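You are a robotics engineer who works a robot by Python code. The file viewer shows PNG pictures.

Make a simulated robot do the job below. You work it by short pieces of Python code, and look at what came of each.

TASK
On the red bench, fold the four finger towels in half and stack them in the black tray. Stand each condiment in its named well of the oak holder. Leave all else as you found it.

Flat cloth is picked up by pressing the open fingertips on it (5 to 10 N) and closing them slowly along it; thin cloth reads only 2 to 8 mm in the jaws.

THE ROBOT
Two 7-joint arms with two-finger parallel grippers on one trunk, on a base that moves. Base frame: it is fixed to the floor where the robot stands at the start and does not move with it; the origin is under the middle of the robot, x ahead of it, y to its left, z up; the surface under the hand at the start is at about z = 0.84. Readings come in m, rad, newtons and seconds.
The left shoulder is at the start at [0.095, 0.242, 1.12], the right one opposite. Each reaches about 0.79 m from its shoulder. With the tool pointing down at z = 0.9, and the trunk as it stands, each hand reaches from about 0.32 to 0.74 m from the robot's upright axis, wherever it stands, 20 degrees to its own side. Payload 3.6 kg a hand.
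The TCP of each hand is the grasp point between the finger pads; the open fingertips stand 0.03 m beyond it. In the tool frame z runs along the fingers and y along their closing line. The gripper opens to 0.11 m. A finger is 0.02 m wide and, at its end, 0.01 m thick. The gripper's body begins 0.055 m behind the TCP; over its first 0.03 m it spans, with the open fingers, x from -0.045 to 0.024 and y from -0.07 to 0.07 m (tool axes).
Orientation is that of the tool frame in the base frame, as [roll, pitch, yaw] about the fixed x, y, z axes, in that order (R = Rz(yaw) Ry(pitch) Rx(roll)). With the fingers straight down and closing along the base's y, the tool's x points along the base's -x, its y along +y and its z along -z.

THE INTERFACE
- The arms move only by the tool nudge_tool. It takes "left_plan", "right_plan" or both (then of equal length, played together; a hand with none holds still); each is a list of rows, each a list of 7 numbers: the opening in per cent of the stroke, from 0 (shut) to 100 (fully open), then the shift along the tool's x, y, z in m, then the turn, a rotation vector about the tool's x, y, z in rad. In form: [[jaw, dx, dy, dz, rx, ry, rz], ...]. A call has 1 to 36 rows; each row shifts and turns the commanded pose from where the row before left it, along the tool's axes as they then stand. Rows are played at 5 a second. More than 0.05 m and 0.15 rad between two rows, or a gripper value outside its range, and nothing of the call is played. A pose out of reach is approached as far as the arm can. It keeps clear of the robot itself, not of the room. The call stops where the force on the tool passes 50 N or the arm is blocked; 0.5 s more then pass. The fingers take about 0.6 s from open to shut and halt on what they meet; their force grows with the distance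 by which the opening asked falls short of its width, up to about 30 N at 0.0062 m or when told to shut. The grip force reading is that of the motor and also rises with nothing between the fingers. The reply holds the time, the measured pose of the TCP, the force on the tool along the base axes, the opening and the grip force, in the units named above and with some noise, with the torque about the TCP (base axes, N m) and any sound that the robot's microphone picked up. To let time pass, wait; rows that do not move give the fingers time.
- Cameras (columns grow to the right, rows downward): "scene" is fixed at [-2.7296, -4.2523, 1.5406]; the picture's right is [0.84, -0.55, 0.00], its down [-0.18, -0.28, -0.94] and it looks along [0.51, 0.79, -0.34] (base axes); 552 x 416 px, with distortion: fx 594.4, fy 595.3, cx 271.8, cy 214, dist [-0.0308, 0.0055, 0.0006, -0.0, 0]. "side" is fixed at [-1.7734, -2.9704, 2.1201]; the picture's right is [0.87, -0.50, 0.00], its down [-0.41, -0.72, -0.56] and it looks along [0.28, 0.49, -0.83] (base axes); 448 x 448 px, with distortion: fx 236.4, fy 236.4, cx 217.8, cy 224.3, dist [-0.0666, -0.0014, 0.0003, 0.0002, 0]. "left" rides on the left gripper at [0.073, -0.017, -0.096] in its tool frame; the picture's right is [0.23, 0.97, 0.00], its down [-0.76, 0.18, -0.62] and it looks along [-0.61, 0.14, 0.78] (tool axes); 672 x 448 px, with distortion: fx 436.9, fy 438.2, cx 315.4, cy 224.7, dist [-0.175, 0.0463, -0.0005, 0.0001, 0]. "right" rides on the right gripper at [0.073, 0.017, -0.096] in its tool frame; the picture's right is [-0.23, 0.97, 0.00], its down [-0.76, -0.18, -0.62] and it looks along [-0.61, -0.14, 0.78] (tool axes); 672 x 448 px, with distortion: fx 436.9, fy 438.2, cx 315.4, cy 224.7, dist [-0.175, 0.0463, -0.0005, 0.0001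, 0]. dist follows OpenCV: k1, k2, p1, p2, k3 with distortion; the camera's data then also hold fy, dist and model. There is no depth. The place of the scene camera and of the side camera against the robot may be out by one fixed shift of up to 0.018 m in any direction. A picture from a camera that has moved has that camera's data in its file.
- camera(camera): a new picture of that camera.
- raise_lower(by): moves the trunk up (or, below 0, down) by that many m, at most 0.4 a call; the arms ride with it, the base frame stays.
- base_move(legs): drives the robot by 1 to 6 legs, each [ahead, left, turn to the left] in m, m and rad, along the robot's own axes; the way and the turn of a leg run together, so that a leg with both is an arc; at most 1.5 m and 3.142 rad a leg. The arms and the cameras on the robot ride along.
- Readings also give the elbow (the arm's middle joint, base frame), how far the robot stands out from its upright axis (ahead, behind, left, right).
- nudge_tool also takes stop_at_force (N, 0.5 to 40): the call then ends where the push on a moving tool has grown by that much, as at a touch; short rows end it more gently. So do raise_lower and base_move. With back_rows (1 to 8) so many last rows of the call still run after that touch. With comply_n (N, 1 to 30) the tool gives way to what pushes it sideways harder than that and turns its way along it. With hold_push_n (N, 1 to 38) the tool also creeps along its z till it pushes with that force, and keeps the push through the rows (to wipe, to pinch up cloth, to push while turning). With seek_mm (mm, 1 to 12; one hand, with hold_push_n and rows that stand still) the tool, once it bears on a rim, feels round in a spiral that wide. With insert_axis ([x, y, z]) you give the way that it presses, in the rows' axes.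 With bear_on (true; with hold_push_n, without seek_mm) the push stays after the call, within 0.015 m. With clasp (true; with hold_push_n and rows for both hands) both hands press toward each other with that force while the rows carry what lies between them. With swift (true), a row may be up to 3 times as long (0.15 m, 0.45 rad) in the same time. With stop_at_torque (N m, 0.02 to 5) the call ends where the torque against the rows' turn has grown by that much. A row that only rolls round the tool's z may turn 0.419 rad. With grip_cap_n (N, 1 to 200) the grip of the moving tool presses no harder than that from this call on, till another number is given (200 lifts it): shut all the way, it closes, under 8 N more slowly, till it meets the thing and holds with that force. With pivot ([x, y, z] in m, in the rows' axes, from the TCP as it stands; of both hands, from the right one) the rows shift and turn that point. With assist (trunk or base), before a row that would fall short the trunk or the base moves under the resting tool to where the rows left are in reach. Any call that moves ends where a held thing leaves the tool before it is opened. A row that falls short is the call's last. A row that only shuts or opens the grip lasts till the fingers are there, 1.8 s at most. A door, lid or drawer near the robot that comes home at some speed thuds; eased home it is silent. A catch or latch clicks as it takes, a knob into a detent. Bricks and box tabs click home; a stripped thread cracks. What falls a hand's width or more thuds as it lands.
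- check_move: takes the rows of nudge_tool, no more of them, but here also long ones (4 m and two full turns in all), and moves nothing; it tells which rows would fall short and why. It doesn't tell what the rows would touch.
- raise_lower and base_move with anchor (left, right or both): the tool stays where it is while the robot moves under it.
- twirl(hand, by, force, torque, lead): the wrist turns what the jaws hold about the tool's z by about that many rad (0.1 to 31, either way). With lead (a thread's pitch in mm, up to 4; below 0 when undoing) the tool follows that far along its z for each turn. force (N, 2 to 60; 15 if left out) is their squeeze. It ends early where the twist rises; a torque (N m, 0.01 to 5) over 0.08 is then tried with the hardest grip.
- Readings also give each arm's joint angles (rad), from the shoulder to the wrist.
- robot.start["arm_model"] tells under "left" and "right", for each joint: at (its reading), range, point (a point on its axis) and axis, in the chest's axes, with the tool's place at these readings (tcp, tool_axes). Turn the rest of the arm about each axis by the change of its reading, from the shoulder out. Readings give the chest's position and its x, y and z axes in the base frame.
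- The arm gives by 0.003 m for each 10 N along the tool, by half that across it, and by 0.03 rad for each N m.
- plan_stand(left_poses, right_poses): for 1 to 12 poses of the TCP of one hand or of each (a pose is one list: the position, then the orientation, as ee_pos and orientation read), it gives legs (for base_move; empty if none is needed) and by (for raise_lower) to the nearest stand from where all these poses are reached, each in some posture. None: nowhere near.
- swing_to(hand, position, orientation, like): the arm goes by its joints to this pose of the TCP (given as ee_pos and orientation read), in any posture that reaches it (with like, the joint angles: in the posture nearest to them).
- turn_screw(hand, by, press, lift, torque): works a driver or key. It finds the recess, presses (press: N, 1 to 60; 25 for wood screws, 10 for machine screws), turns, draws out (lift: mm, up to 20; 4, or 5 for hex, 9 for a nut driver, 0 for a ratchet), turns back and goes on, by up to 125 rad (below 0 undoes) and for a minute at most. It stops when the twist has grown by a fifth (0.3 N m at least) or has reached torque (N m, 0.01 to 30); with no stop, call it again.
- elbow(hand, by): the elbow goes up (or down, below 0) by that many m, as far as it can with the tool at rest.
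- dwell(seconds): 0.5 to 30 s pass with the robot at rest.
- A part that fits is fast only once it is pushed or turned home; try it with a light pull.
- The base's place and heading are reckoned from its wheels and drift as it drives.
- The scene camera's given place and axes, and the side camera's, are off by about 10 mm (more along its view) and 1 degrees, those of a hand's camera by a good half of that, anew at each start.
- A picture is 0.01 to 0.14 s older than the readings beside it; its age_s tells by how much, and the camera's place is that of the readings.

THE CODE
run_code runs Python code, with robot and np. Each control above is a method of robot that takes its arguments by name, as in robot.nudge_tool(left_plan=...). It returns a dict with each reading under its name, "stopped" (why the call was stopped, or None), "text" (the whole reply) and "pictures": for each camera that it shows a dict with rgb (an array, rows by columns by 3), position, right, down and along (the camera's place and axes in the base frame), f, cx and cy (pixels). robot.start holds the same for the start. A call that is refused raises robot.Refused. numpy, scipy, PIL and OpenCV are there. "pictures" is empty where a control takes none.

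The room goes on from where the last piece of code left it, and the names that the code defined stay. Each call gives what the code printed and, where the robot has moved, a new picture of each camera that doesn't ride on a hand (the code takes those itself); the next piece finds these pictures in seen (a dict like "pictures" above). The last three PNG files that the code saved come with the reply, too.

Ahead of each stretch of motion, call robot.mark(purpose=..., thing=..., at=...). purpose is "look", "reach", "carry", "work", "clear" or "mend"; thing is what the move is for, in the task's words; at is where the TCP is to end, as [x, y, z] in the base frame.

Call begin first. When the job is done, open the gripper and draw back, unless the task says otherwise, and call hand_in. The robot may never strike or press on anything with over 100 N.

Request:
begin()

```text
The code runs in /workdir/runs/start0.
time: 0.0
left_ee_pos: [0.3873, 0.1959, 1.1271]
left_orientation: [-3.131, -0.003, -3.136]
left_wrist_force: [0.0, 0.0, 0.0]
left_moment: [0.0, 0.0, 0.0]
left_grip_width: 0.1099
left_grasp_force: 0.1
left_joint angles: [2.587, 0.838, -1.824, 2.077, 2.868, -1.997, 1.857]
left_elbow: [0.2592, 0.455, 1.281]
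right_ee_pos: [0.4179, -0.1894, 1.0363]
right_orientation: [-3.141, 0.004, -3.14]
right_wrist_force: [0.0, 0.0, 0.0]
right_moment: [0.0, 0.0, 0.0]
right_grip_width: 0.1099
right_grasp_force: 0.0
right_joint angles: [2.042, 0.848, -1.501, 2.129, -2.005, 2.101, -2.557]
right_elbow: [0.3151, -0.4571, 1.181]
trunk travel left (down, up): [-0.237, 0.526]
robot x, y, heading: [-0.0053, 0.0002, 0.002]
stands out: [0.48, 0.28, 0.52, 0.52]
chest position: [0.0761, 0.0001, 1.1242]
chest axes: [[0.9777, 0.0, -0.2098], [0.0, 1.0, 0.0], [0.2098, 0.0, 0.9777]]
at 0 s; pictures: scene, side
```

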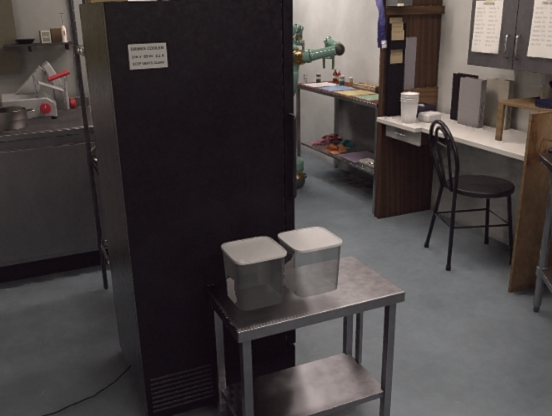

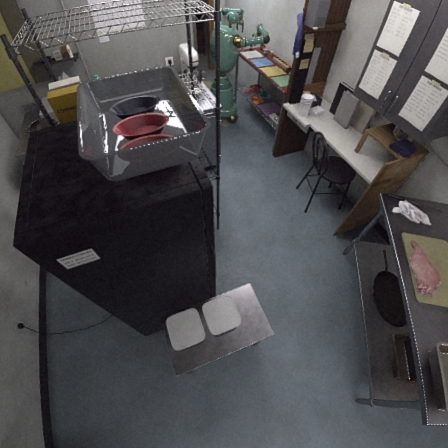

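```python
from PIL import Image
import cv2, json
print(robot.start.keys())
print(robot.start['arm_model'])
print(robot.start['text'])
def save(p,name,scale=1,crop=None):
    im=Image.fromarray(p['rgb'] if isinstance(p,dict) else p)
    if crop: im=im.crop(crop)
    if scale!=1: im=im.resize((int(im.width*scale),int(im.height*scale)),Image.BICUBIC)
    im.save(name)
L0=robot.camera(camera='left'); R0=robot.camera(camera='right')
print(L0['text'])
pl=L0['pictures']['left']; pr=R0['pictures']['right']
print({k:v for k,v in pl.items() if k!='rgb'})
save(pl,'l0.png',2); save(pr,'r0.png',2)
a=Image.fromarray(robot.start['pictures']['scene']['rgb']).crop((280,20,400,200)).resize((720,1080),Image.BICUBIC)
b=Image.fromarray(robot.start['pictures']['side']['rgb']).crop((205,0,305,150)).resize((720,1080),Image.BICUBIC)
c=Image.new('RGB',(1440,1080)); c.paste(a,(0,0)); c.paste(b,(720,0)); c.save('fix.png')
```

```text
dict_keys(['stopped', 'text', 'time', 'left_ee_pos', 'left_orientation', 'left_wrist_force', 'left_moment', 'left_grip_width', 'left_grasp_force', 'left_joint angles', 'left_elbow', 'right_ee_pos', 'right_orientation', 'right_wrist_force', 'right_moment', 'right_grip_width', 'right_grasp_force', 'right_joint angles', 'right_elbow', 'trunk travel left (down, up)', 'robot x, y, heading', 'stands out', 'chest position', 'chest axes', 'pictures', 'arm_model'])
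{'left': {'at': [2.58658, 0.83776, -1.82387, 2.07694, 2.86827, -1.99648, 1.85633], 'range': [[-1.15192, 2.96706], [-0.40143, 2.56563], [-2.56563, 2.56563], [0.03491, 2.51327], [-2.86234, 2.86234], [-2.86234, 2.86234], [-3.00197, 3.00197]], 'point': [[0.0193, 0.1737, 0.0002], [0.0193, 0.2417, 0.0002], [0.0523, 0.3113, 0.0534], [0.1465, 0.4547, 0.1916], [0.1958, 0.3791, 0.2262], [0.2637, 0.1976, 0.2544], [0.2751, 0.197, 0.2006]], 'axis': [[0.0, -1.0, 0.0], [-0.8502, 0.0, 0.5265], [-0.3523, -0.7432, -0.5688], [0.7251, 0.1676, -0.668], [-0.3468, 0.9268, -0.1439], [-0.9171, 0.2453, 0.3143], [-0.2074, 0.0101, 0.9782]], 'slides': [False, False, False, False, False, False, False], 'tcp': [0.3031, 0.1956, 0.0685], 'tool_axes': [[-0.9783, -0.0044, -0.2074], [-0.0022, 0.9999, -0.0108], [0.2074, -0.0101, -0.9782]]}, 'right': {'at': [2.04169, 0.8484, -1.50063, 2.12913, -2.00521, 2.10207, -2.55691], 'range': [[-1.15192, 2.96706], [-0.40143, 2.56563], [-2.56563, 2.56563], [0.03491, 2.51327], [-2.86234, 2.86234], [-2.86234, 2.86234], [-3.00197, 3.00197]], 'point': [[0.0193, -0.1737, 0.0002], [0.0193, -0.2417, 0.0002], [0.0745, -0.3119, 0.0283], [0.2216, -0.4566, 0.1056], [0.2669, -0.3767, 0.136], [0.3112, -0.1893, 0.1717], [0.323, -0.1894, 0.118]], 'axis': [[0.0, -1.0, 0.0], [0.4542, 0.0, -0.8909], [0.589, -0.7502, 0.3003], [-0.4999, -0.0463, 0.8649], [0.2264, 0.9569, 0.1821], [-0.3612, 0.7208, -0.5916], [0.2143, -0.0004, -0.9768]], 'slides': [False, False, False, False, False, False, False], 'tcp': [0.3519, -0.1894, -0.0139], 'tool_axes': [[-0.9768, -0.0024, -0.2143], [-0.0022, 1.0, -0.0009], [0.2143, -0.0004, -0.9768]]}}
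time: 0.0
left_ee_pos: [0.3873, 0.1959, 1.1271]
left_orientation: [-3.131, -0.003, -3.136]
left_wrist_force: [0.0, 0.0, 0.0]
left_moment: [0.0, 0.0, 0.0]
left_grip_width: 0.1099
left_grasp_force: 0.1
left_joint angles: [2.587, 0.838, -1.824, 2.077, 2.868, -1.997, 1.857]
left_elbow: [0.2592, 0.455, 1.281]
right_ee_pos: [0.4179, -0.1894, 1.0363]
right_orientation: [-3.141, 0.004, -3.14]
right_wrist_force: [0.0, 0.0, 0.0]
right_moment: [0.0, 0.0, 0.0]
right_grip_width: 0.1099
right_grasp_force: 0.0
right_joint angles: [2.042, 0.848, -1.501, 2.129, -2.005, 2.101, -2.557]
right_elbow: [0.3151, -0.4571, 1.181]
trunk travel left (down, up): [-0.237, 0.526]
robot x, y, heading: [-0.0053, 0.0002, 0.002]
stands out: [0.48, 0.28, 0.52, 0.52]
chest position: [0.0761, 0.0001, 1.1242]
chest axes: [[0.9777, 0.0, -0.2098], [0.0, 1.0, 0.0], [0.2098, 0.0, 0.9777]]
taken
{'position': array([0.3141, 0.1785, 1.2229]), 'right': array([-0.231 ,  0.9729, -0.0089]), 'down': array([0.7625, 0.1866, 0.6196]), 'along': array([ 0.6044,  0.1363, -0.7849]), 'f': 436.9, 'cx': 315.4, 'cy': 224.7, 'fy': 438.2, 'dist': array([-1.75e-01,  4.63e-02, -5.00e-04,  1.00e-04,  0.00e+00]), 'model': 'radial', 'age_s': 0.033}
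at 0 s; pictures: l0.png, r0.png, fix.png
```

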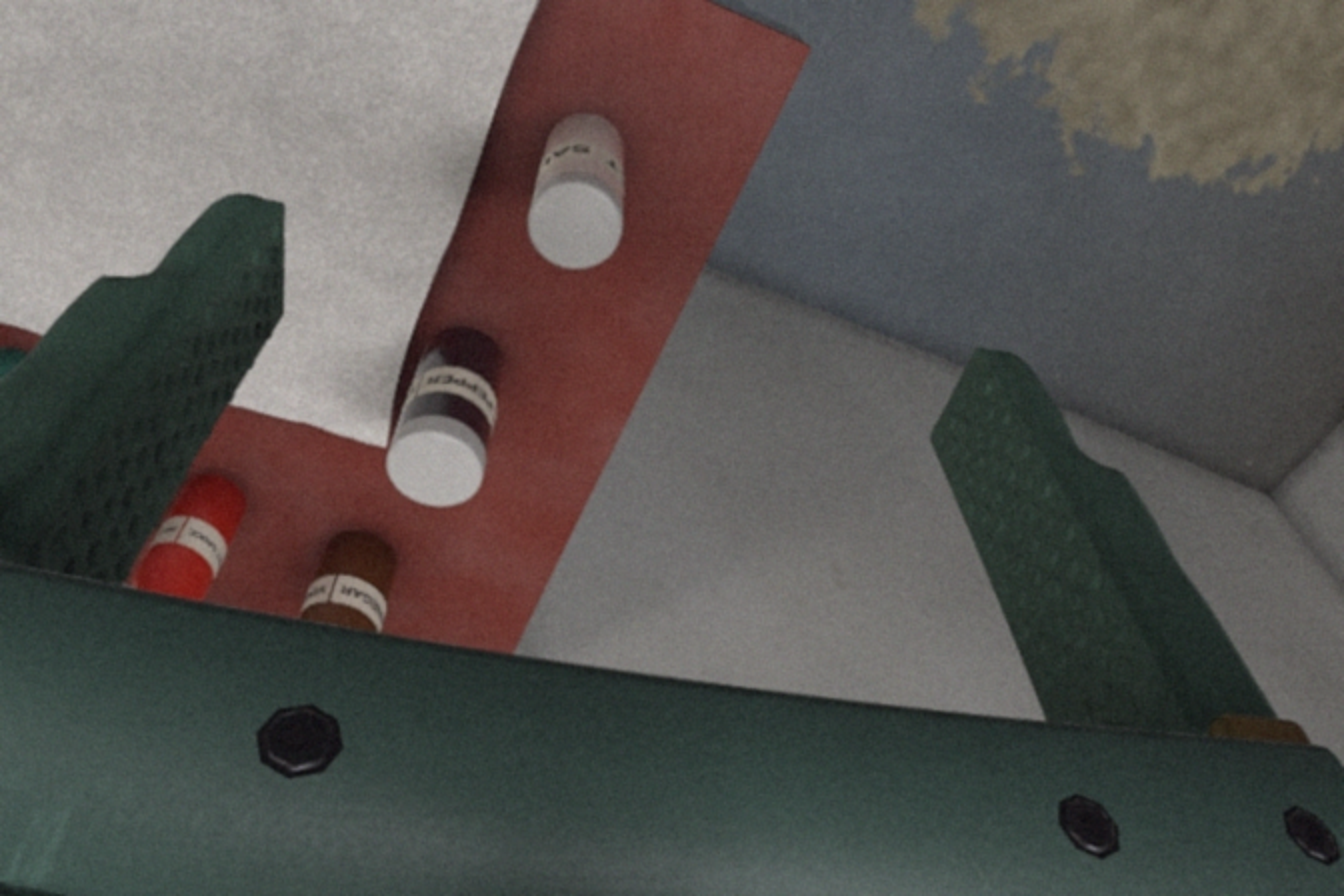

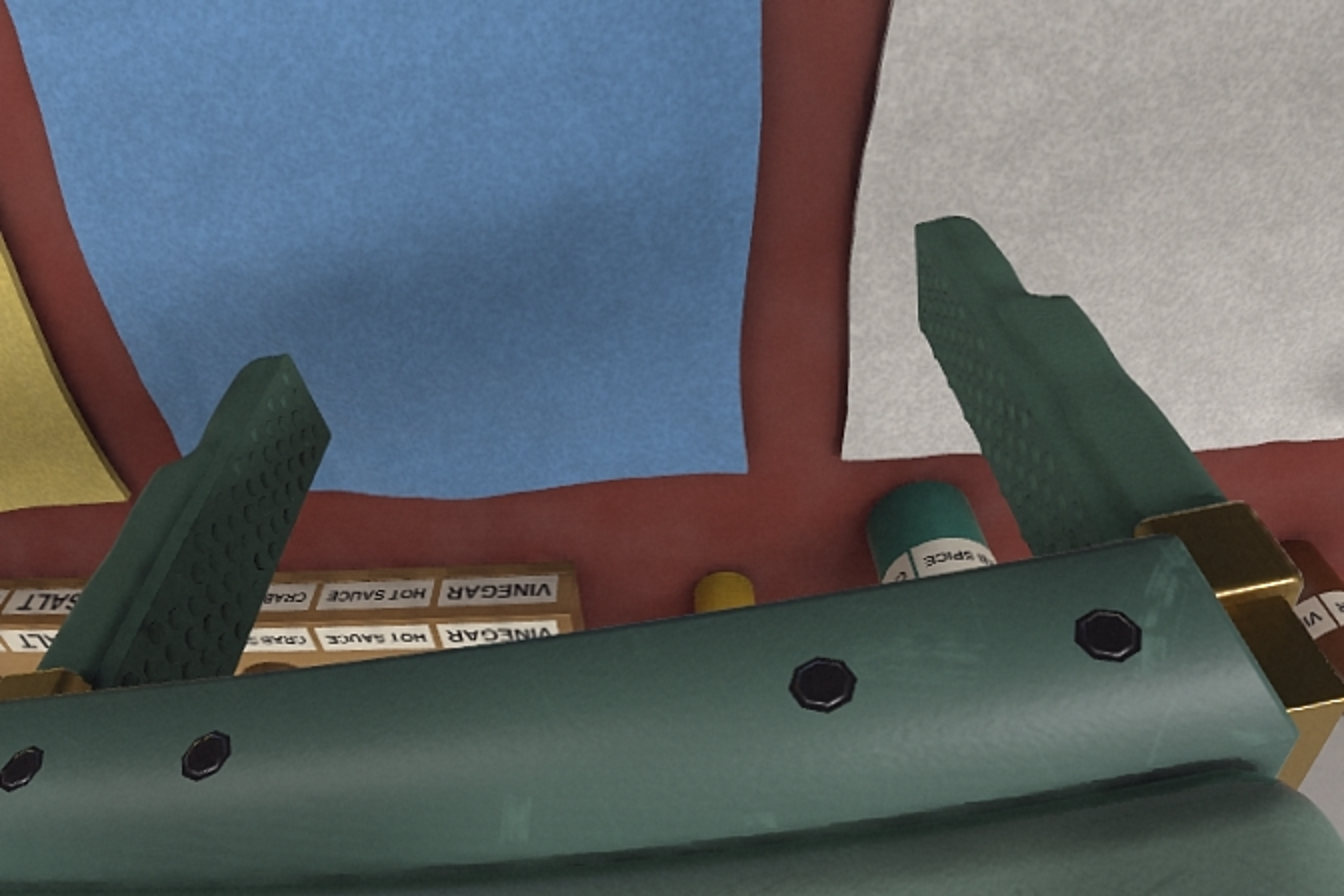

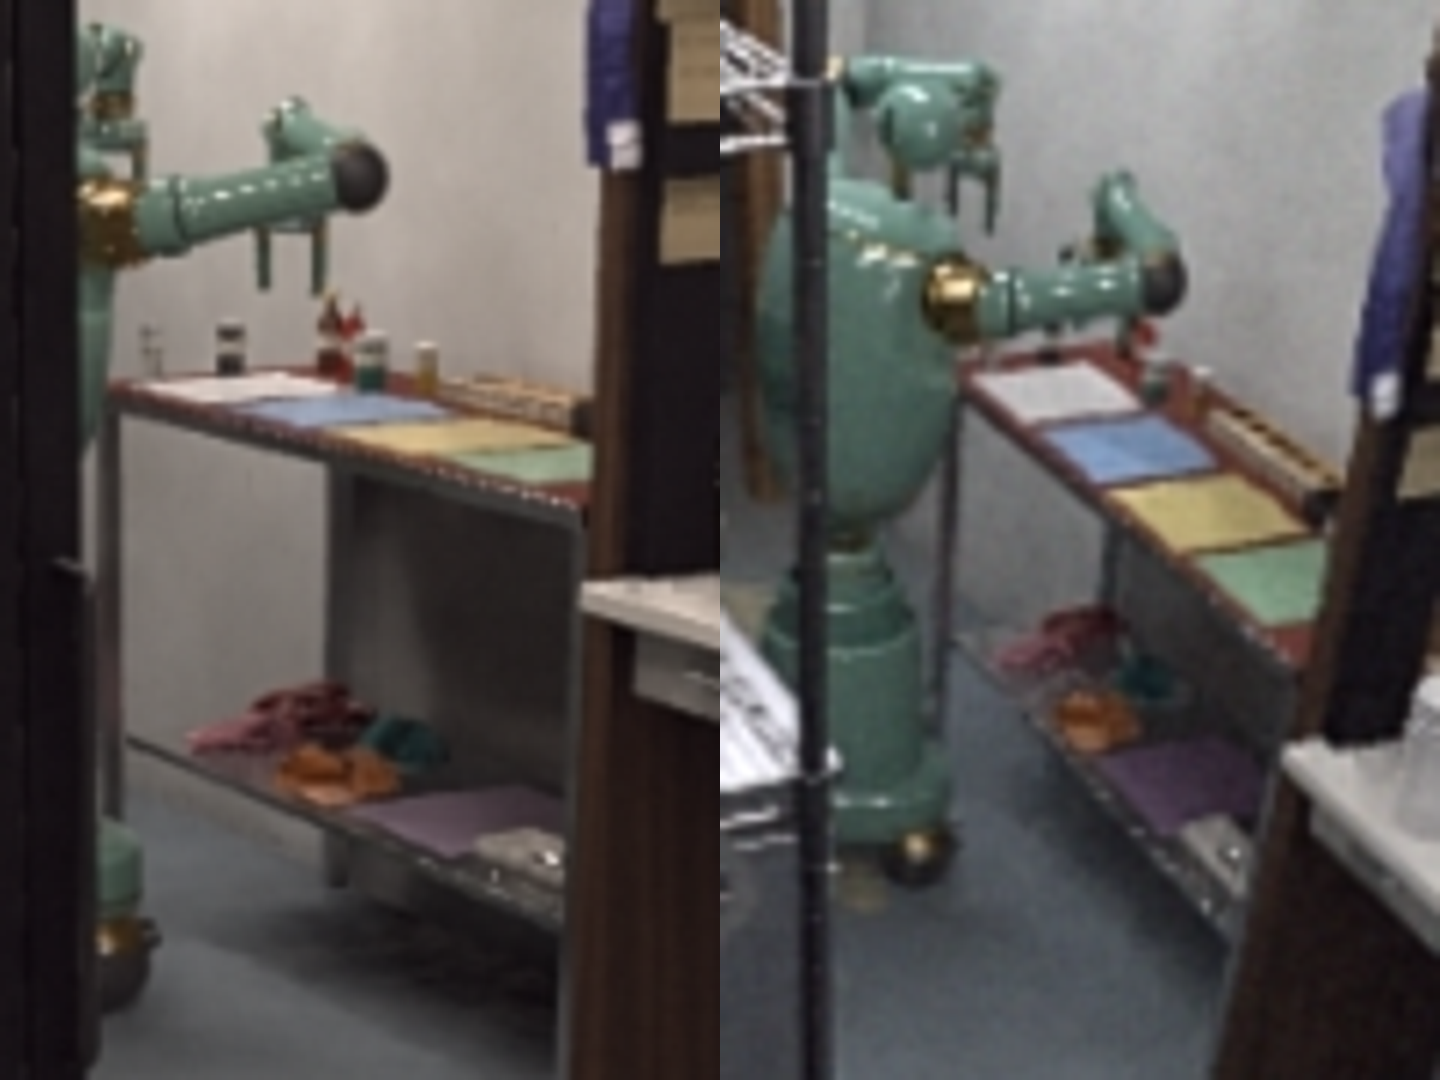

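```python
from scipy.spatial.transform import Rotation as Rot
from PIL import ImageDraw
def camM(p): return np.array([p['right'],p['down'],p['along']],float)
def Kof(p): return np.array([[p['f'],0,p['cx']],[0,p.get('fy',p['f']),p['cy']],[0,0,1.]])
def proj(p,P):
    P=np.asarray(P,float); c=(P-p['position'])@camM(p).T
    z=c[...,2]; x=c[...,0]/z; y=c[...,1]/z
    k1,k2,p1,p2,k3=p.get('dist',np.zeros(5)); r2=x*x+y*y
    d=1+k1*r2+k2*r2*r2+k3*r2**3
    xd=x*d+2*p1*x*y+p2*(r2+2*x*x); yd=y*d+p1*(r2+2*y*y)+2*p2*x*y
    u=p['f']*xd+p['cx']; v=p.get('fy',p['f'])*yd+p['cy']
    bad=(z<=0.01)|(r2>2.6)
    u=np.where(bad,-1e4,u); v=np.where(bad,-1e4,v)
    return np.stack([u,v],-1)
def ray(p,u,v):
    n=cv2.undistortPointsIter(np.array([[[u,v]]],float),Kof(p),np.array(p.get('dist',np.zeros(5)),float),None,None,(3,100,1e-10))[0,0]
    d=np.array([n[0],n[1],1])@camM(p); return d/np.linalg.norm(d)
def onz(p,u,v,z):
    d=ray(p,u,v); return p['position']+d*(z-p['position'][2])/d[2]
def tri(obs):
    A=np.zeros((3,3)); b=np.zeros(3)
    for p,u,v in obs:
        d=ray(p,u,v); M=np.eye(3)-np.outer(d,d); A+=M; b+=M@p['position']
    X=np.linalg.solve(A,b)
    return X,[np.round(proj(p,X)-[u,v],1) for p,u,v in obs]
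def ortho(p,z,xr,yr,res=0.001,grid=0.05,name=None):
    # picture: up = +x, right = -y
    xs=np.arange(xr[1],xr[0],-res); ys=np.arange(yr[1],yr[0],-res)
    X,Y=np.meshgrid(xs,ys,indexing='ij')
    uv=proj(p,np.stack([X,Y,np.full_like(X,z)],-1)).astype(np.float32)
    img=cv2.remap(p['rgb'],uv[...,0],uv[...,1],cv2.INTER_CUBIC)
    im=Image.fromarray(img)
    if grid:
        d=ImageDraw.Draw(im,'RGBA')
        for x in np.arange(np.ceil(xr[0]/grid)*grid,xr[1],grid):
            r=(xr[1]-x)/res; d.line([(0,r),(im.width,r)],fill=(255,255,0,70)); d.text((2,r),'%.2f'%x,fill=(255,255,0,255))
        for y in np.arange(np.ceil(yr[0]/grid)*grid,yr[1],grid):
            c=(yr[1]-y)/res; d.line([(c,0),(c,im.height)],fill=(255,255,0,70)); d.text((c+2,2),'%.2f'%y,fill=(255,255,0,255))
    if name: im.save(name)
    return im
ortho(pl,0.84,(0.2,1.0),(-0.6,0.6),name='ol.png'); ortho(pr,0.84,(0.2,1.0),(-0.6,0.6),name='or.png')
ps=robot.start['pictures']['side']; pc=robot.start['pictures']['scene']
ortho(ps,0.84,(-0.4,1.2),(-1.8,0.6),res=0.002,grid=0.1,name='os.png')
```

```text
at 0 s; pictures: ol.png, or.png, os.png
```

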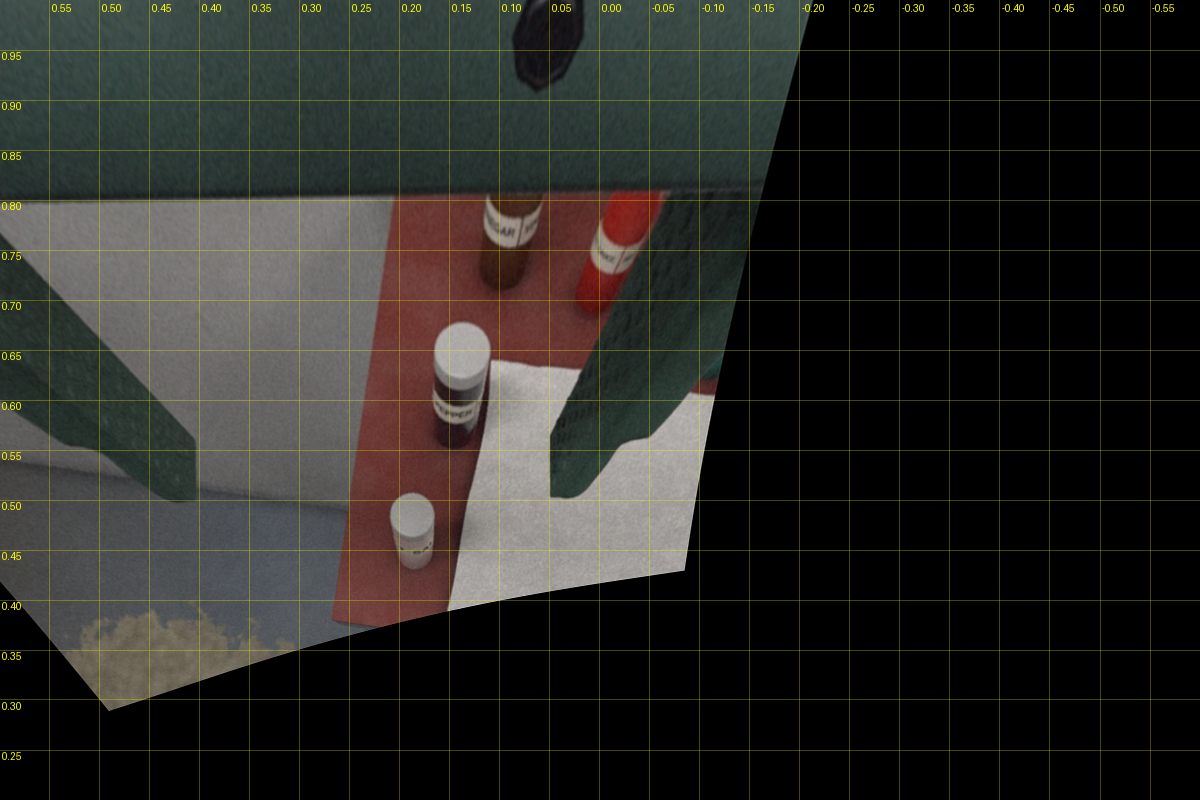

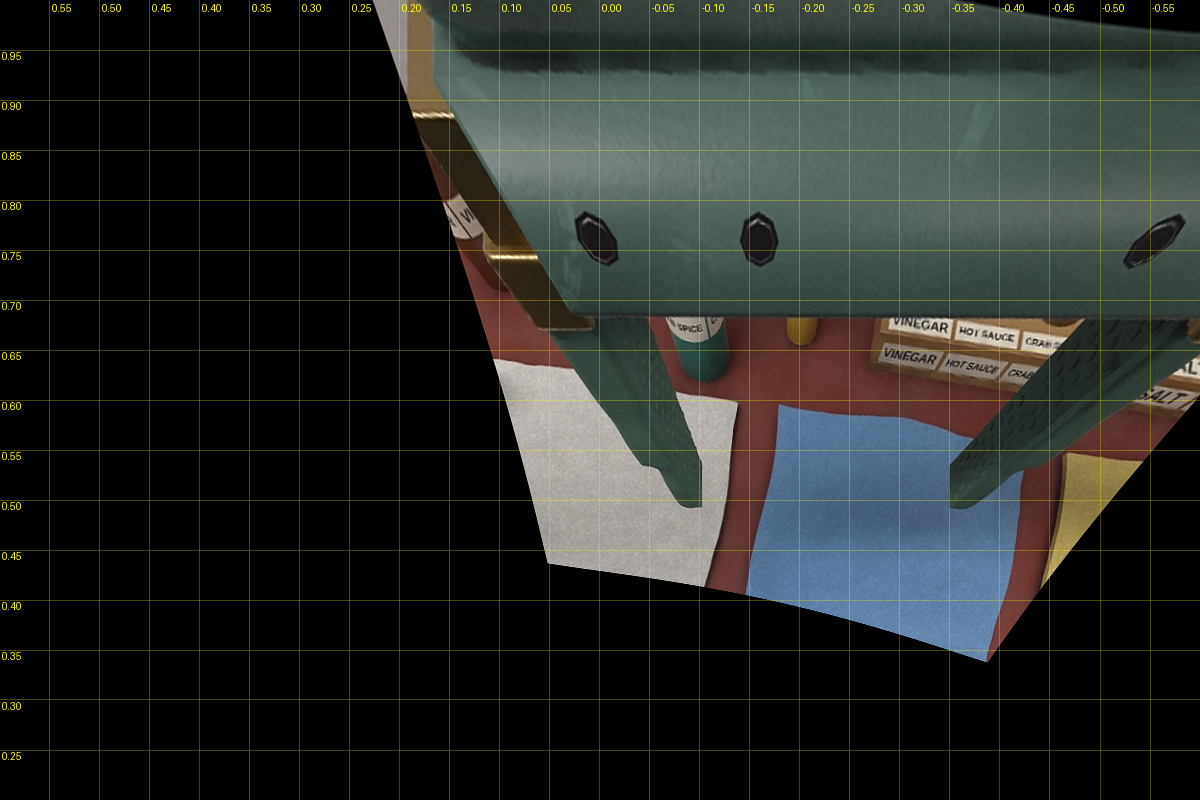

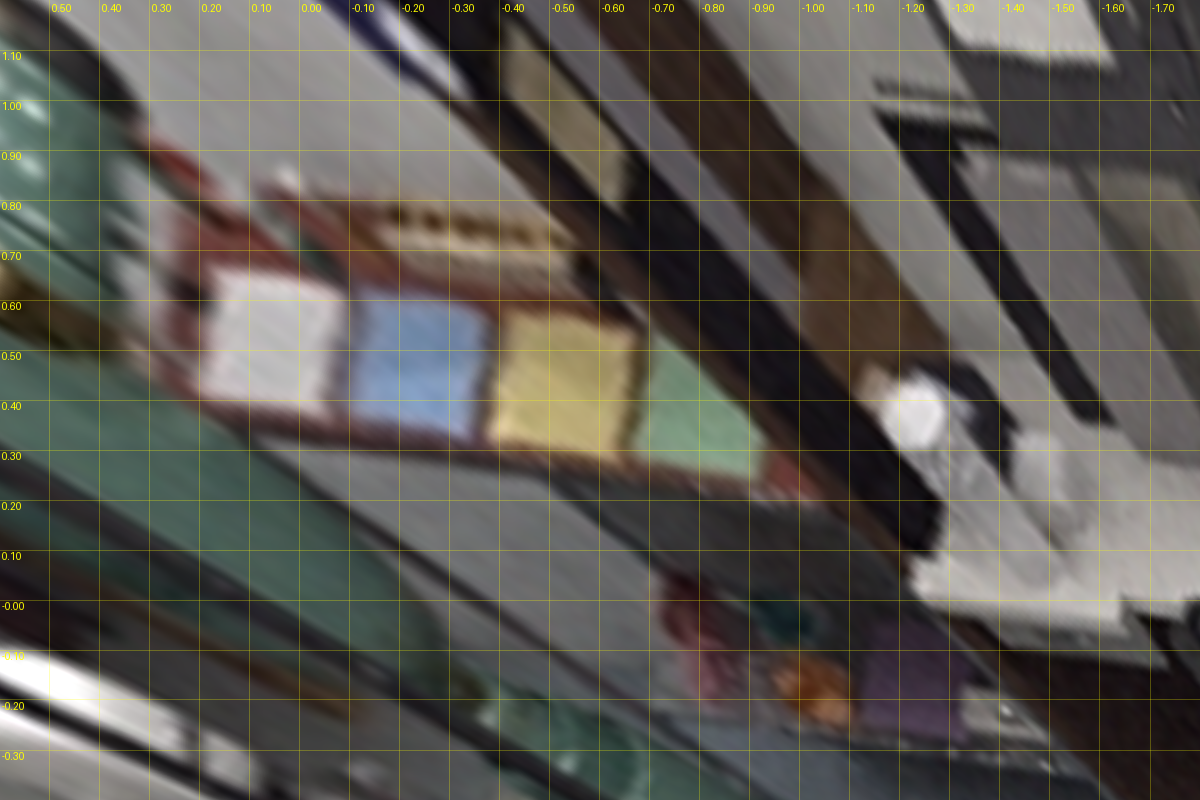

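```python
ortho(ps,0.0,(-1.5,1.5),(-2.6,1.0),res=0.003,grid=0.25,name='fs.png')
ortho(pc,0.0,(-1.5,1.5),(-2.6,1.0),res=0.003,grid=0.25,name='fc.png')
save(ps,'side_big.png',6,(150,0,370,200))
```

```text
at 0 s; pictures: fs.png, fc.png, side_big.png
```

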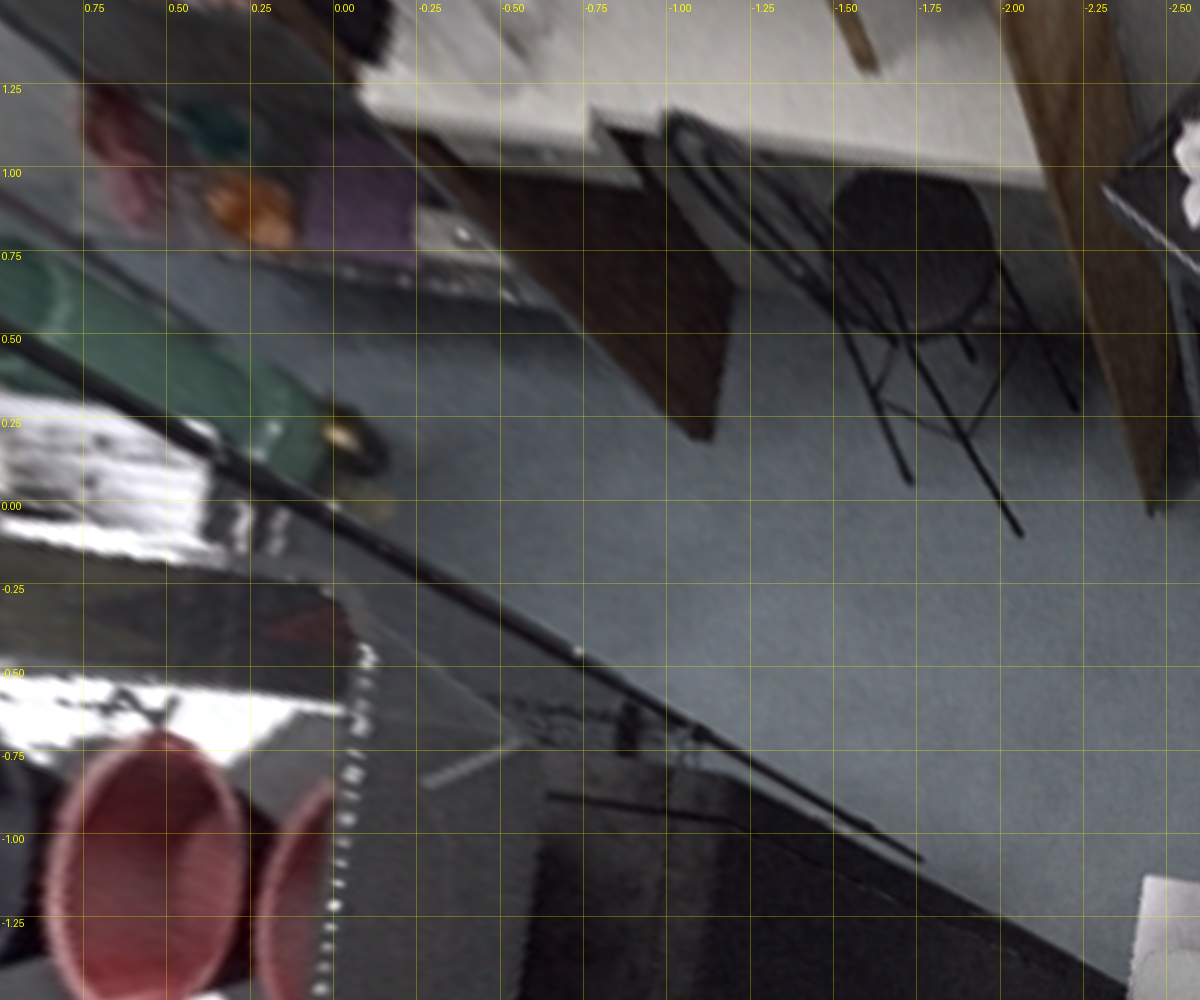

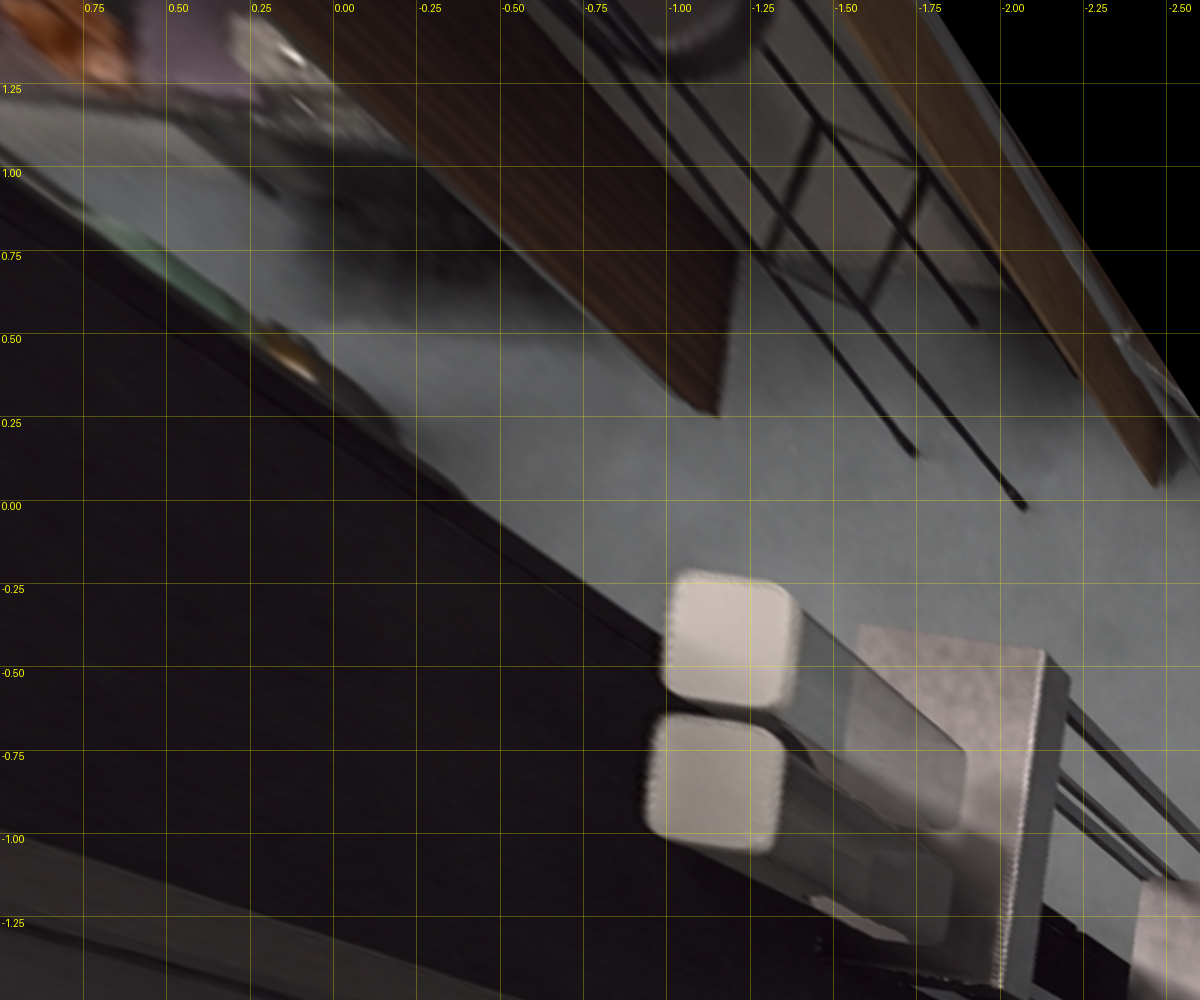

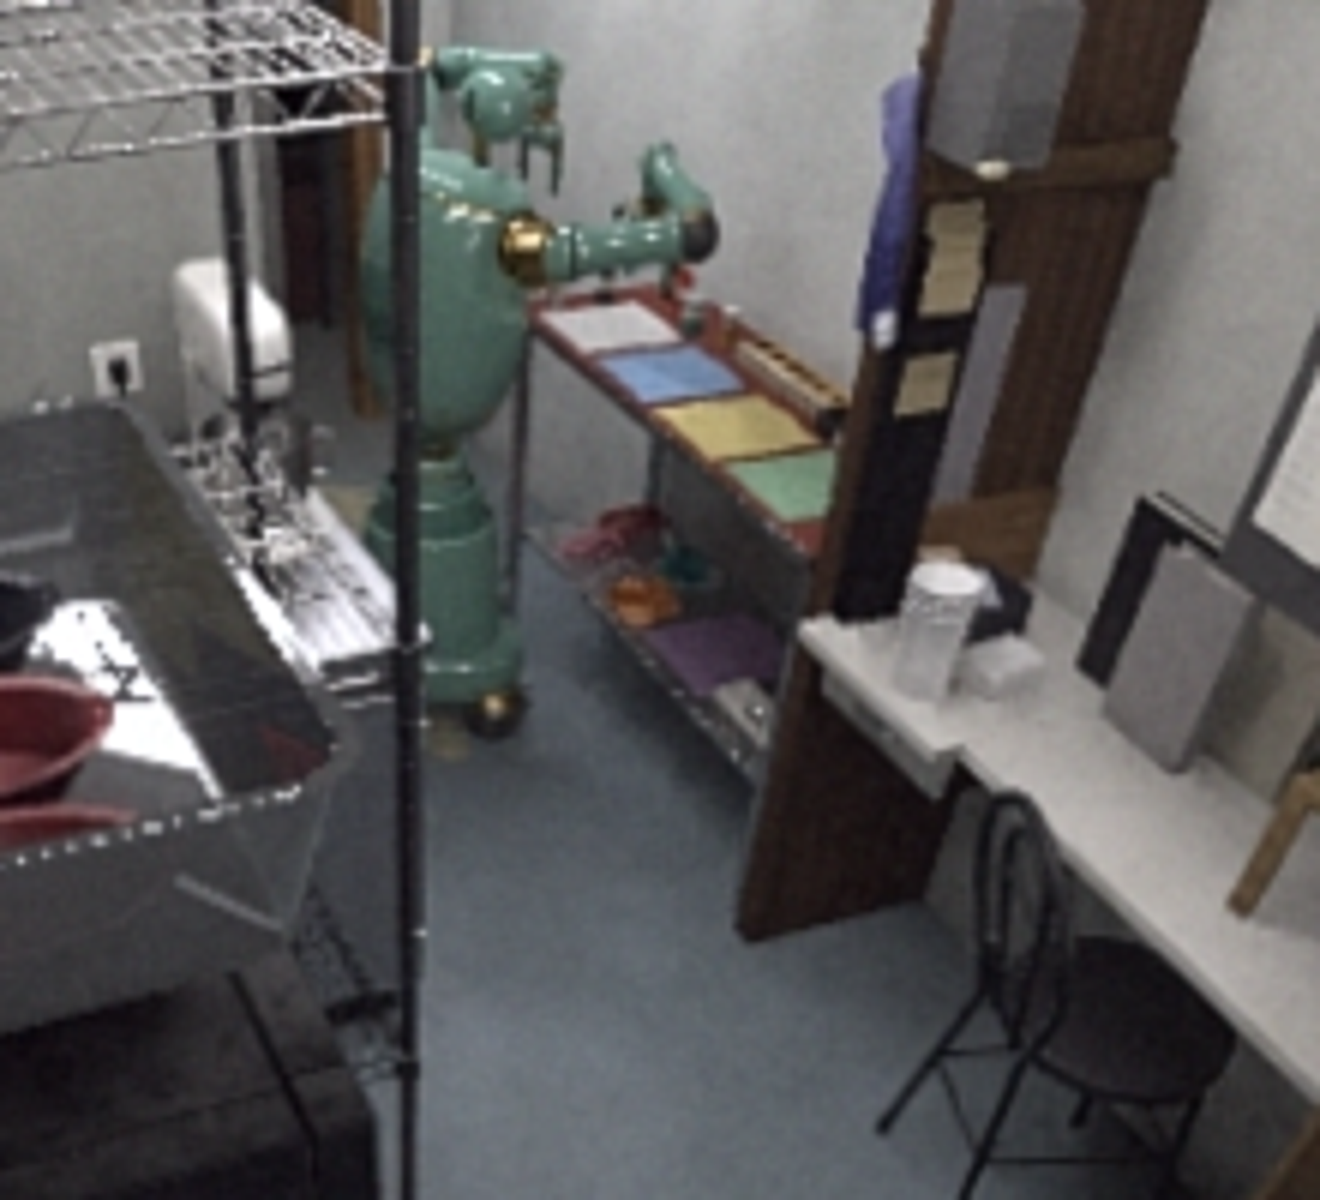

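```python
from scipy.spatial.transform import Slerp
TH=np.radians(-8.1)
class F: pass
FR=F(); FR.th=TH; FR.t=np.zeros(3)      # base = Rz(th) @ W + t
def Rz(a): return Rot.from_euler('z',a).as_matrix()
def toW(P): return (np.asarray(P,float)-FR.t)@Rz(FR.th)
def toB(P): return np.asarray(P,float)@Rz(FR.th).T+FR.t
def picW(p):
    q=dict(p); q['position']=toW(p['position'])
    for k in ('right','down','along'): q[k]=np.asarray(p[k])@Rz(FR.th)
    return q
ST={'r':robot.start}
def upd(r):
    if 'left_ee_pos' in r: ST['r']=r
    return r
def pose(h,r=None):
    r=r or ST['r']
    return toW(r[h+'_ee_pos']), Rz(FR.th).T@Rot.from_euler('xyz',r[h+'_orientation']).as_matrix()
R0m=np.array([[-1,0,0],[0,1,0],[0,0,-1.]])
def ori(yaw=0,fwd=0,side=0):
    # yaw (deg, ccw from above) from the start attitude; fwd: fingers lean toward +x; side: fingers lean toward +y
    return Rot.from_euler('y',-np.radians(fwd)).as_matrix()@Rot.from_euler('x',np.radians(side)).as_matrix()@Rz(np.radians(yaw))@R0m
def rows_from(P0,Rm0,seq):
    rows=[]; P,Rm=P0,Rm0
    for (j,Pn,Rn) in seq:
        d=Rm.T@(np.asarray(Pn)-P); rv=Rot.from_matrix(Rm.T@Rn).as_rotvec()
        rows.append([float(j)]+[float(x) for x in d]+[float(x) for x in rv]); P,Rm=np.asarray(Pn,float),Rn
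    return rows
def ease(n):
    t=np.arange(1,n+1)/n
    return 0.5*t+0.5*(0.5-0.5*np.cos(np.pi*t))
def seg(j0,P0,Ra,j1,P1,Rb,n,e=True):
    s=ease(n) if e else np.arange(1,n+1)/n
    sl=Slerp([0,1],Rot.from_matrix([Ra,Rb]))
    return [(j0+(j1-j0)*t,np.asarray(P0)*(1-t)+np.asarray(P1)*t,sl(min(t,1.0)).as_matrix()) for t in s]
def nrows(P0,Ra,P1,Rb,v=0.04,w=0.14):
    return max(2,int(np.ceil(1.3*max(np.linalg.norm(np.asarray(P1)-P0)/v,Rot.from_matrix(Ra.T@Rb).magnitude()/w))))
JAW={'left':100.,'right':100.}
def plan_to(tg,n=None,v=0.04):
    # tg: hand -> (jaw,P,R)
    if n is None: n=max(nrows(*pose(h),t[1],t[2],v=v) for h,t in tg.items())
    return {h+'_plan':rows_from(*pose(h),seg(JAW[h],*pose(h),t[0],t[1],t[2],n)) for h,t in tg.items()}
def show(r=None):
    r=r or ST['r']
    print('t',r['time'],'stopped',r['stopped'],'base',r['robot x, y, heading'],'out',r['stands out'],'chest',np.round(toW(r['chest position']),3),'travel',r['trunk travel left (down, up)'])
    for h in ('left','right'):
        P,Rm=pose(h,r)
        print(h,np.round(P,4),'z',np.round(Rm[:,2],3),'y',np.round(Rm[:,1],3),'F',np.round(np.asarray(r[h+'_wrist_force'])@Rz(FR.th),1),'w',r[h+'_grip_width'],'g',r[h+'_grasp_force'],'elb',np.round(toW(r[h+'_elbow']),3),'q',r[h+'_joint angles'])
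def run(pl_,quiet=False,**kw):
    r=upd(robot.nudge_tool(**pl_,**kw))
    for h in ('left','right'):
        if h+'_plan' in pl_: JAW[h]=pl_[h+'_plan'][-1][0]
    if not quiet:
        show(r)
        extra=[l for l in r['text'].split('\n') if not any(l.startswith(k) for k in ('time','left_','right_','trunk travel','robot x','stands out','chest'))]
        print('  >>',extra)
    return r
PICS={}
def snap(h,key):
    p=picW(robot.camera(camera=h)['pictures'][h]); PICS[key]=p; return p
def mark(purpose,thing,at): robot.mark(purpose=purpose,thing=thing,at=[float(x) for x in toB(at)])
def up(p,name,scale=2):
    Image.fromarray(p['rgb']).resize((int(672*scale),int(448*scale)),Image.BICUBIC).save(name)
PICS['l0']=picW(pl); PICS['r0']=picW(pr)
show()
P=plan_to({'left':(100,[0.42,0.16,1.16],ori(-82+0)),'right':(100,[0.44,-0.12,1.16],ori(-82))})
print(len(P['left_plan']))
print(robot.check_move(**P)['text'])
for sep in (0.2,0.17,0.15,0.13):
    P=plan_to({'left':(100,[0.49,sep/2,0.87],ori(-90)),'right':(100,[0.49,-sep/2,0.87],ori(-90))})
    print(sep,robot.check_move(**P)['text'])
# purple thing and partition
print(toW(tri([(ps,150+880/6,330/6),(pc,280+622/6,20+145/6)])[0]))
print(toW(tri([(ps,150+745/6,938/6),(pc,379,218)])[0]))
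```

```text
t 0.0 stopped None base [-0.0053, 0.0002, 0.002] out [0.48, 0.28, 0.52, 0.52] chest [0.075 0.011 1.124] travel [-0.237, 0.526]
left [0.3558 0.2485 1.1271] z [-0.001 -0.011 -1.   ] y [-0.146  0.989 -0.011] F [0. 0. 0.] w 0.1099 g 0.1 elb [0.193 0.487 1.281] q [2.587, 0.838, -1.824, 2.077, 2.868, -1.997, 1.857]
right [ 0.4404 -0.1286  1.0363] z [ 0.004 -0.    -1.   ] y [-0.142  0.99  -0.001] F [0. 0. 0.] w 0.1099 g 0.0 elb [ 0.376 -0.408  1.181] q [2.042, 0.848, -1.501, 2.129, -2.005, 2.101, -2.557]
15
left hand would fall short: row 4, 9, 13 (row 4: joint 5 at its end (1 is at the shoulder); short by 0.005 m and 0.07 rad; another posture of the arm reaches the last pose; with assist the robot looks for a place from which the rows are in reach)
0.2 every row is in reach
0.17 every row is in reach
0.15 every row is in reach
0.13 every row is in reach
[ 0.30645966 -1.15123903  1.27351082]
[ 0.36341385 -1.11845142  0.01252673]
at 0 s; pictures: scene, side
```

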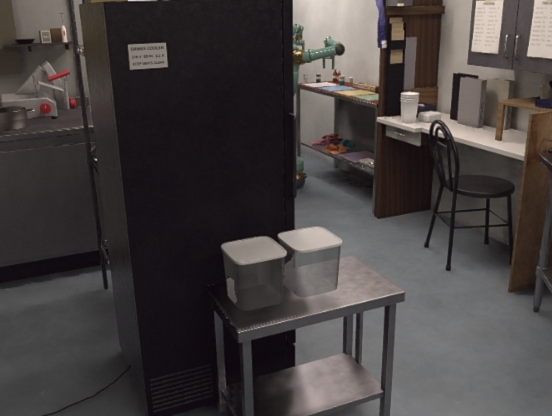

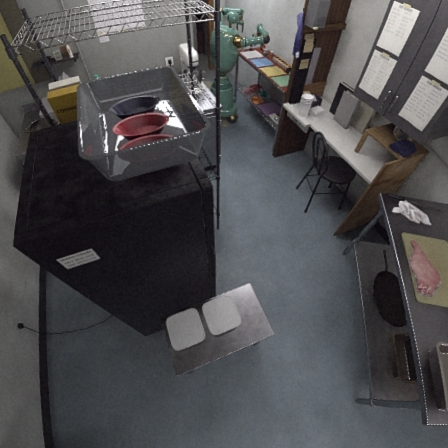

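```python
AM=robot.start['arm_model']
def fk(h,q,chestP,chestA):
    m=AM[h]; Rm=np.eye(3); t=np.zeros(3); pts=[]; axs=[]
    for i in range(7):
        p=np.array(m['point'][i]); a=np.array(m['axis'][i]); a=a/np.linalg.norm(a)
        pts.append(Rm@p+t); axs.append(Rm@a)
        Ri=Rot.from_rotvec(a*(q[i]-m['at'][i])).as_matrix()
        t=t+Rm@(p-Ri@p); Rm=Rm@Ri
    tcp=Rm@np.array(m['tcp'])+t; TA=Rm@np.array(m['tool_axes']).T
    C=np.array(chestA).T
    return np.array(pts)@C.T+chestP, C@tcp+chestP, C@TA
r=ST['r']
for h in ('left','right'):
    pts,tcp,TA=fk(h,r[h+'_joint angles'],np.array(r['chest position']),r['chest axes']); print(np.round(pts,3),tcp,np.round(TA,2))
for zl,xl in ((1.12,0.48),(1.10,0.48),(1.06,0.48),(1.12,0.44)):
    P=plan_to({'left':(100,[xl,0.06,zl],ori(-82)),'right':(100,[0.47,-0.17,1.14],ori(-82))})
    print(zl,xl,robot.check_move(**P)['text'])
```

```text
[[0.095 0.174 1.12 ]
 [0.095 0.242 1.12 ]
 [0.138 0.311 1.165]
 [0.259 0.455 1.281]
 [0.315 0.379 1.304]
 [0.387 0.198 1.318]
 [0.387 0.197 1.263]] [0.38687763 0.19586788 1.12767031] [[-1.   -0.01 -0.  ]
 [-0.01  1.   -0.01]
 [ 0.   -0.01 -1.  ]]
[[ 0.095 -0.174  1.12 ]
 [ 0.095 -0.242  1.12 ]
 [ 0.155 -0.312  1.136]
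 [ 0.315 -0.456  1.181]
 [ 0.366 -0.376  1.201]
 [ 0.416 -0.189  1.227]
 [ 0.417 -0.189  1.172]] [ 0.41736271 -0.18912303  1.0367846 ] [[-1.   -0.    0.01]
 [-0.    1.   -0.  ]
 [-0.01 -0.   -1.  ]]
1.12 0.48 every row is in reach
1.1 0.48 every row is in reach
1.06 0.48 every row is in reach
1.12 0.44 every row is in reach
at 0 s; pictures: scene, side
```

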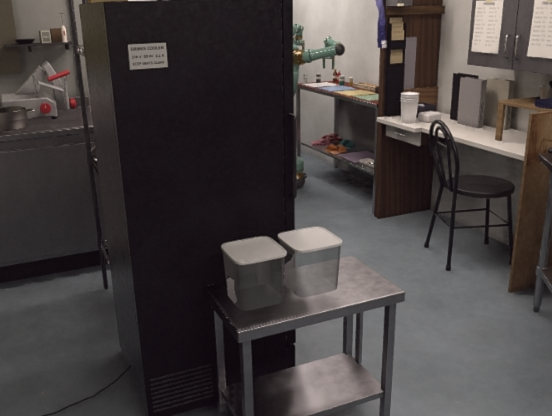

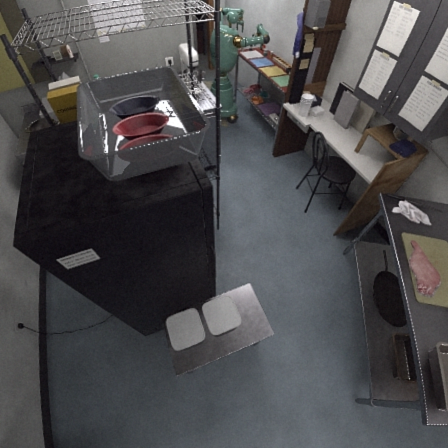

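```python
P=plan_to({'left':(70,toW([0.49,0.13,1.12]),ori(-81.9)),'right':(70,toW([0.49,-0.14,1.16]),ori(-81.9))})
c=robot.check_move(**P)['text']; print(c)
if c.startswith('every'):
    mark('reach','finger towels',toW([0.49,-0.14,1.16]))
    run(P)
    a=snap('left','l1'); b=snap('right','r1')
    up(a,'a.png'); up(b,'b.png')
    A=ortho(a,0.84,(0.25,0.95),(-0.7,0.4)); Bq=ortho(b,0.84,(0.25,0.95),(-0.7,0.4))
    c=Image.new('RGB',(A.width,A.height*2)); c.paste(A,(0,0)); c.paste(Bq,(0,A.height)); c.save('o.png')
```

```text
every row is in reach
t 4.2 stopped None base [-0.0053, 0.0002, 0.002] out [0.55, 0.28, 0.44, 0.44] chest [0.075 0.011 1.124] travel [-0.237, 0.526]
left [0.4656 0.1973 1.1207] z [-0.002 -0.    -1.   ] y [ 0.99   0.139 -0.002] F [ 0.1 -0.1  0.1] w 0.077 g 0.1 elb [0.303 0.421 1.225] q [2.149, 0.529, -1.452, 1.644, 2.786, -2.334, 0.473]
right [ 0.5041 -0.0703  1.1604] z [-0.004  0.002 -1.   ] y [ 0.99   0.143 -0.004] F [-0.2 -0.   0. ] w 0.077 g 0.2 elb [ 0.401 -0.319  1.242] q [2.213, 0.522, -1.428, 1.56, -2.14, 2.473, -1.4]
  >> ["left joints allow a turn about the tool's z of: [3.665, -3.142]", "right joints allow a turn about the tool's z of: [4.538, -1.745]"]
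at 4 s; pictures: scene, side, a.png, b.png, o.png
```

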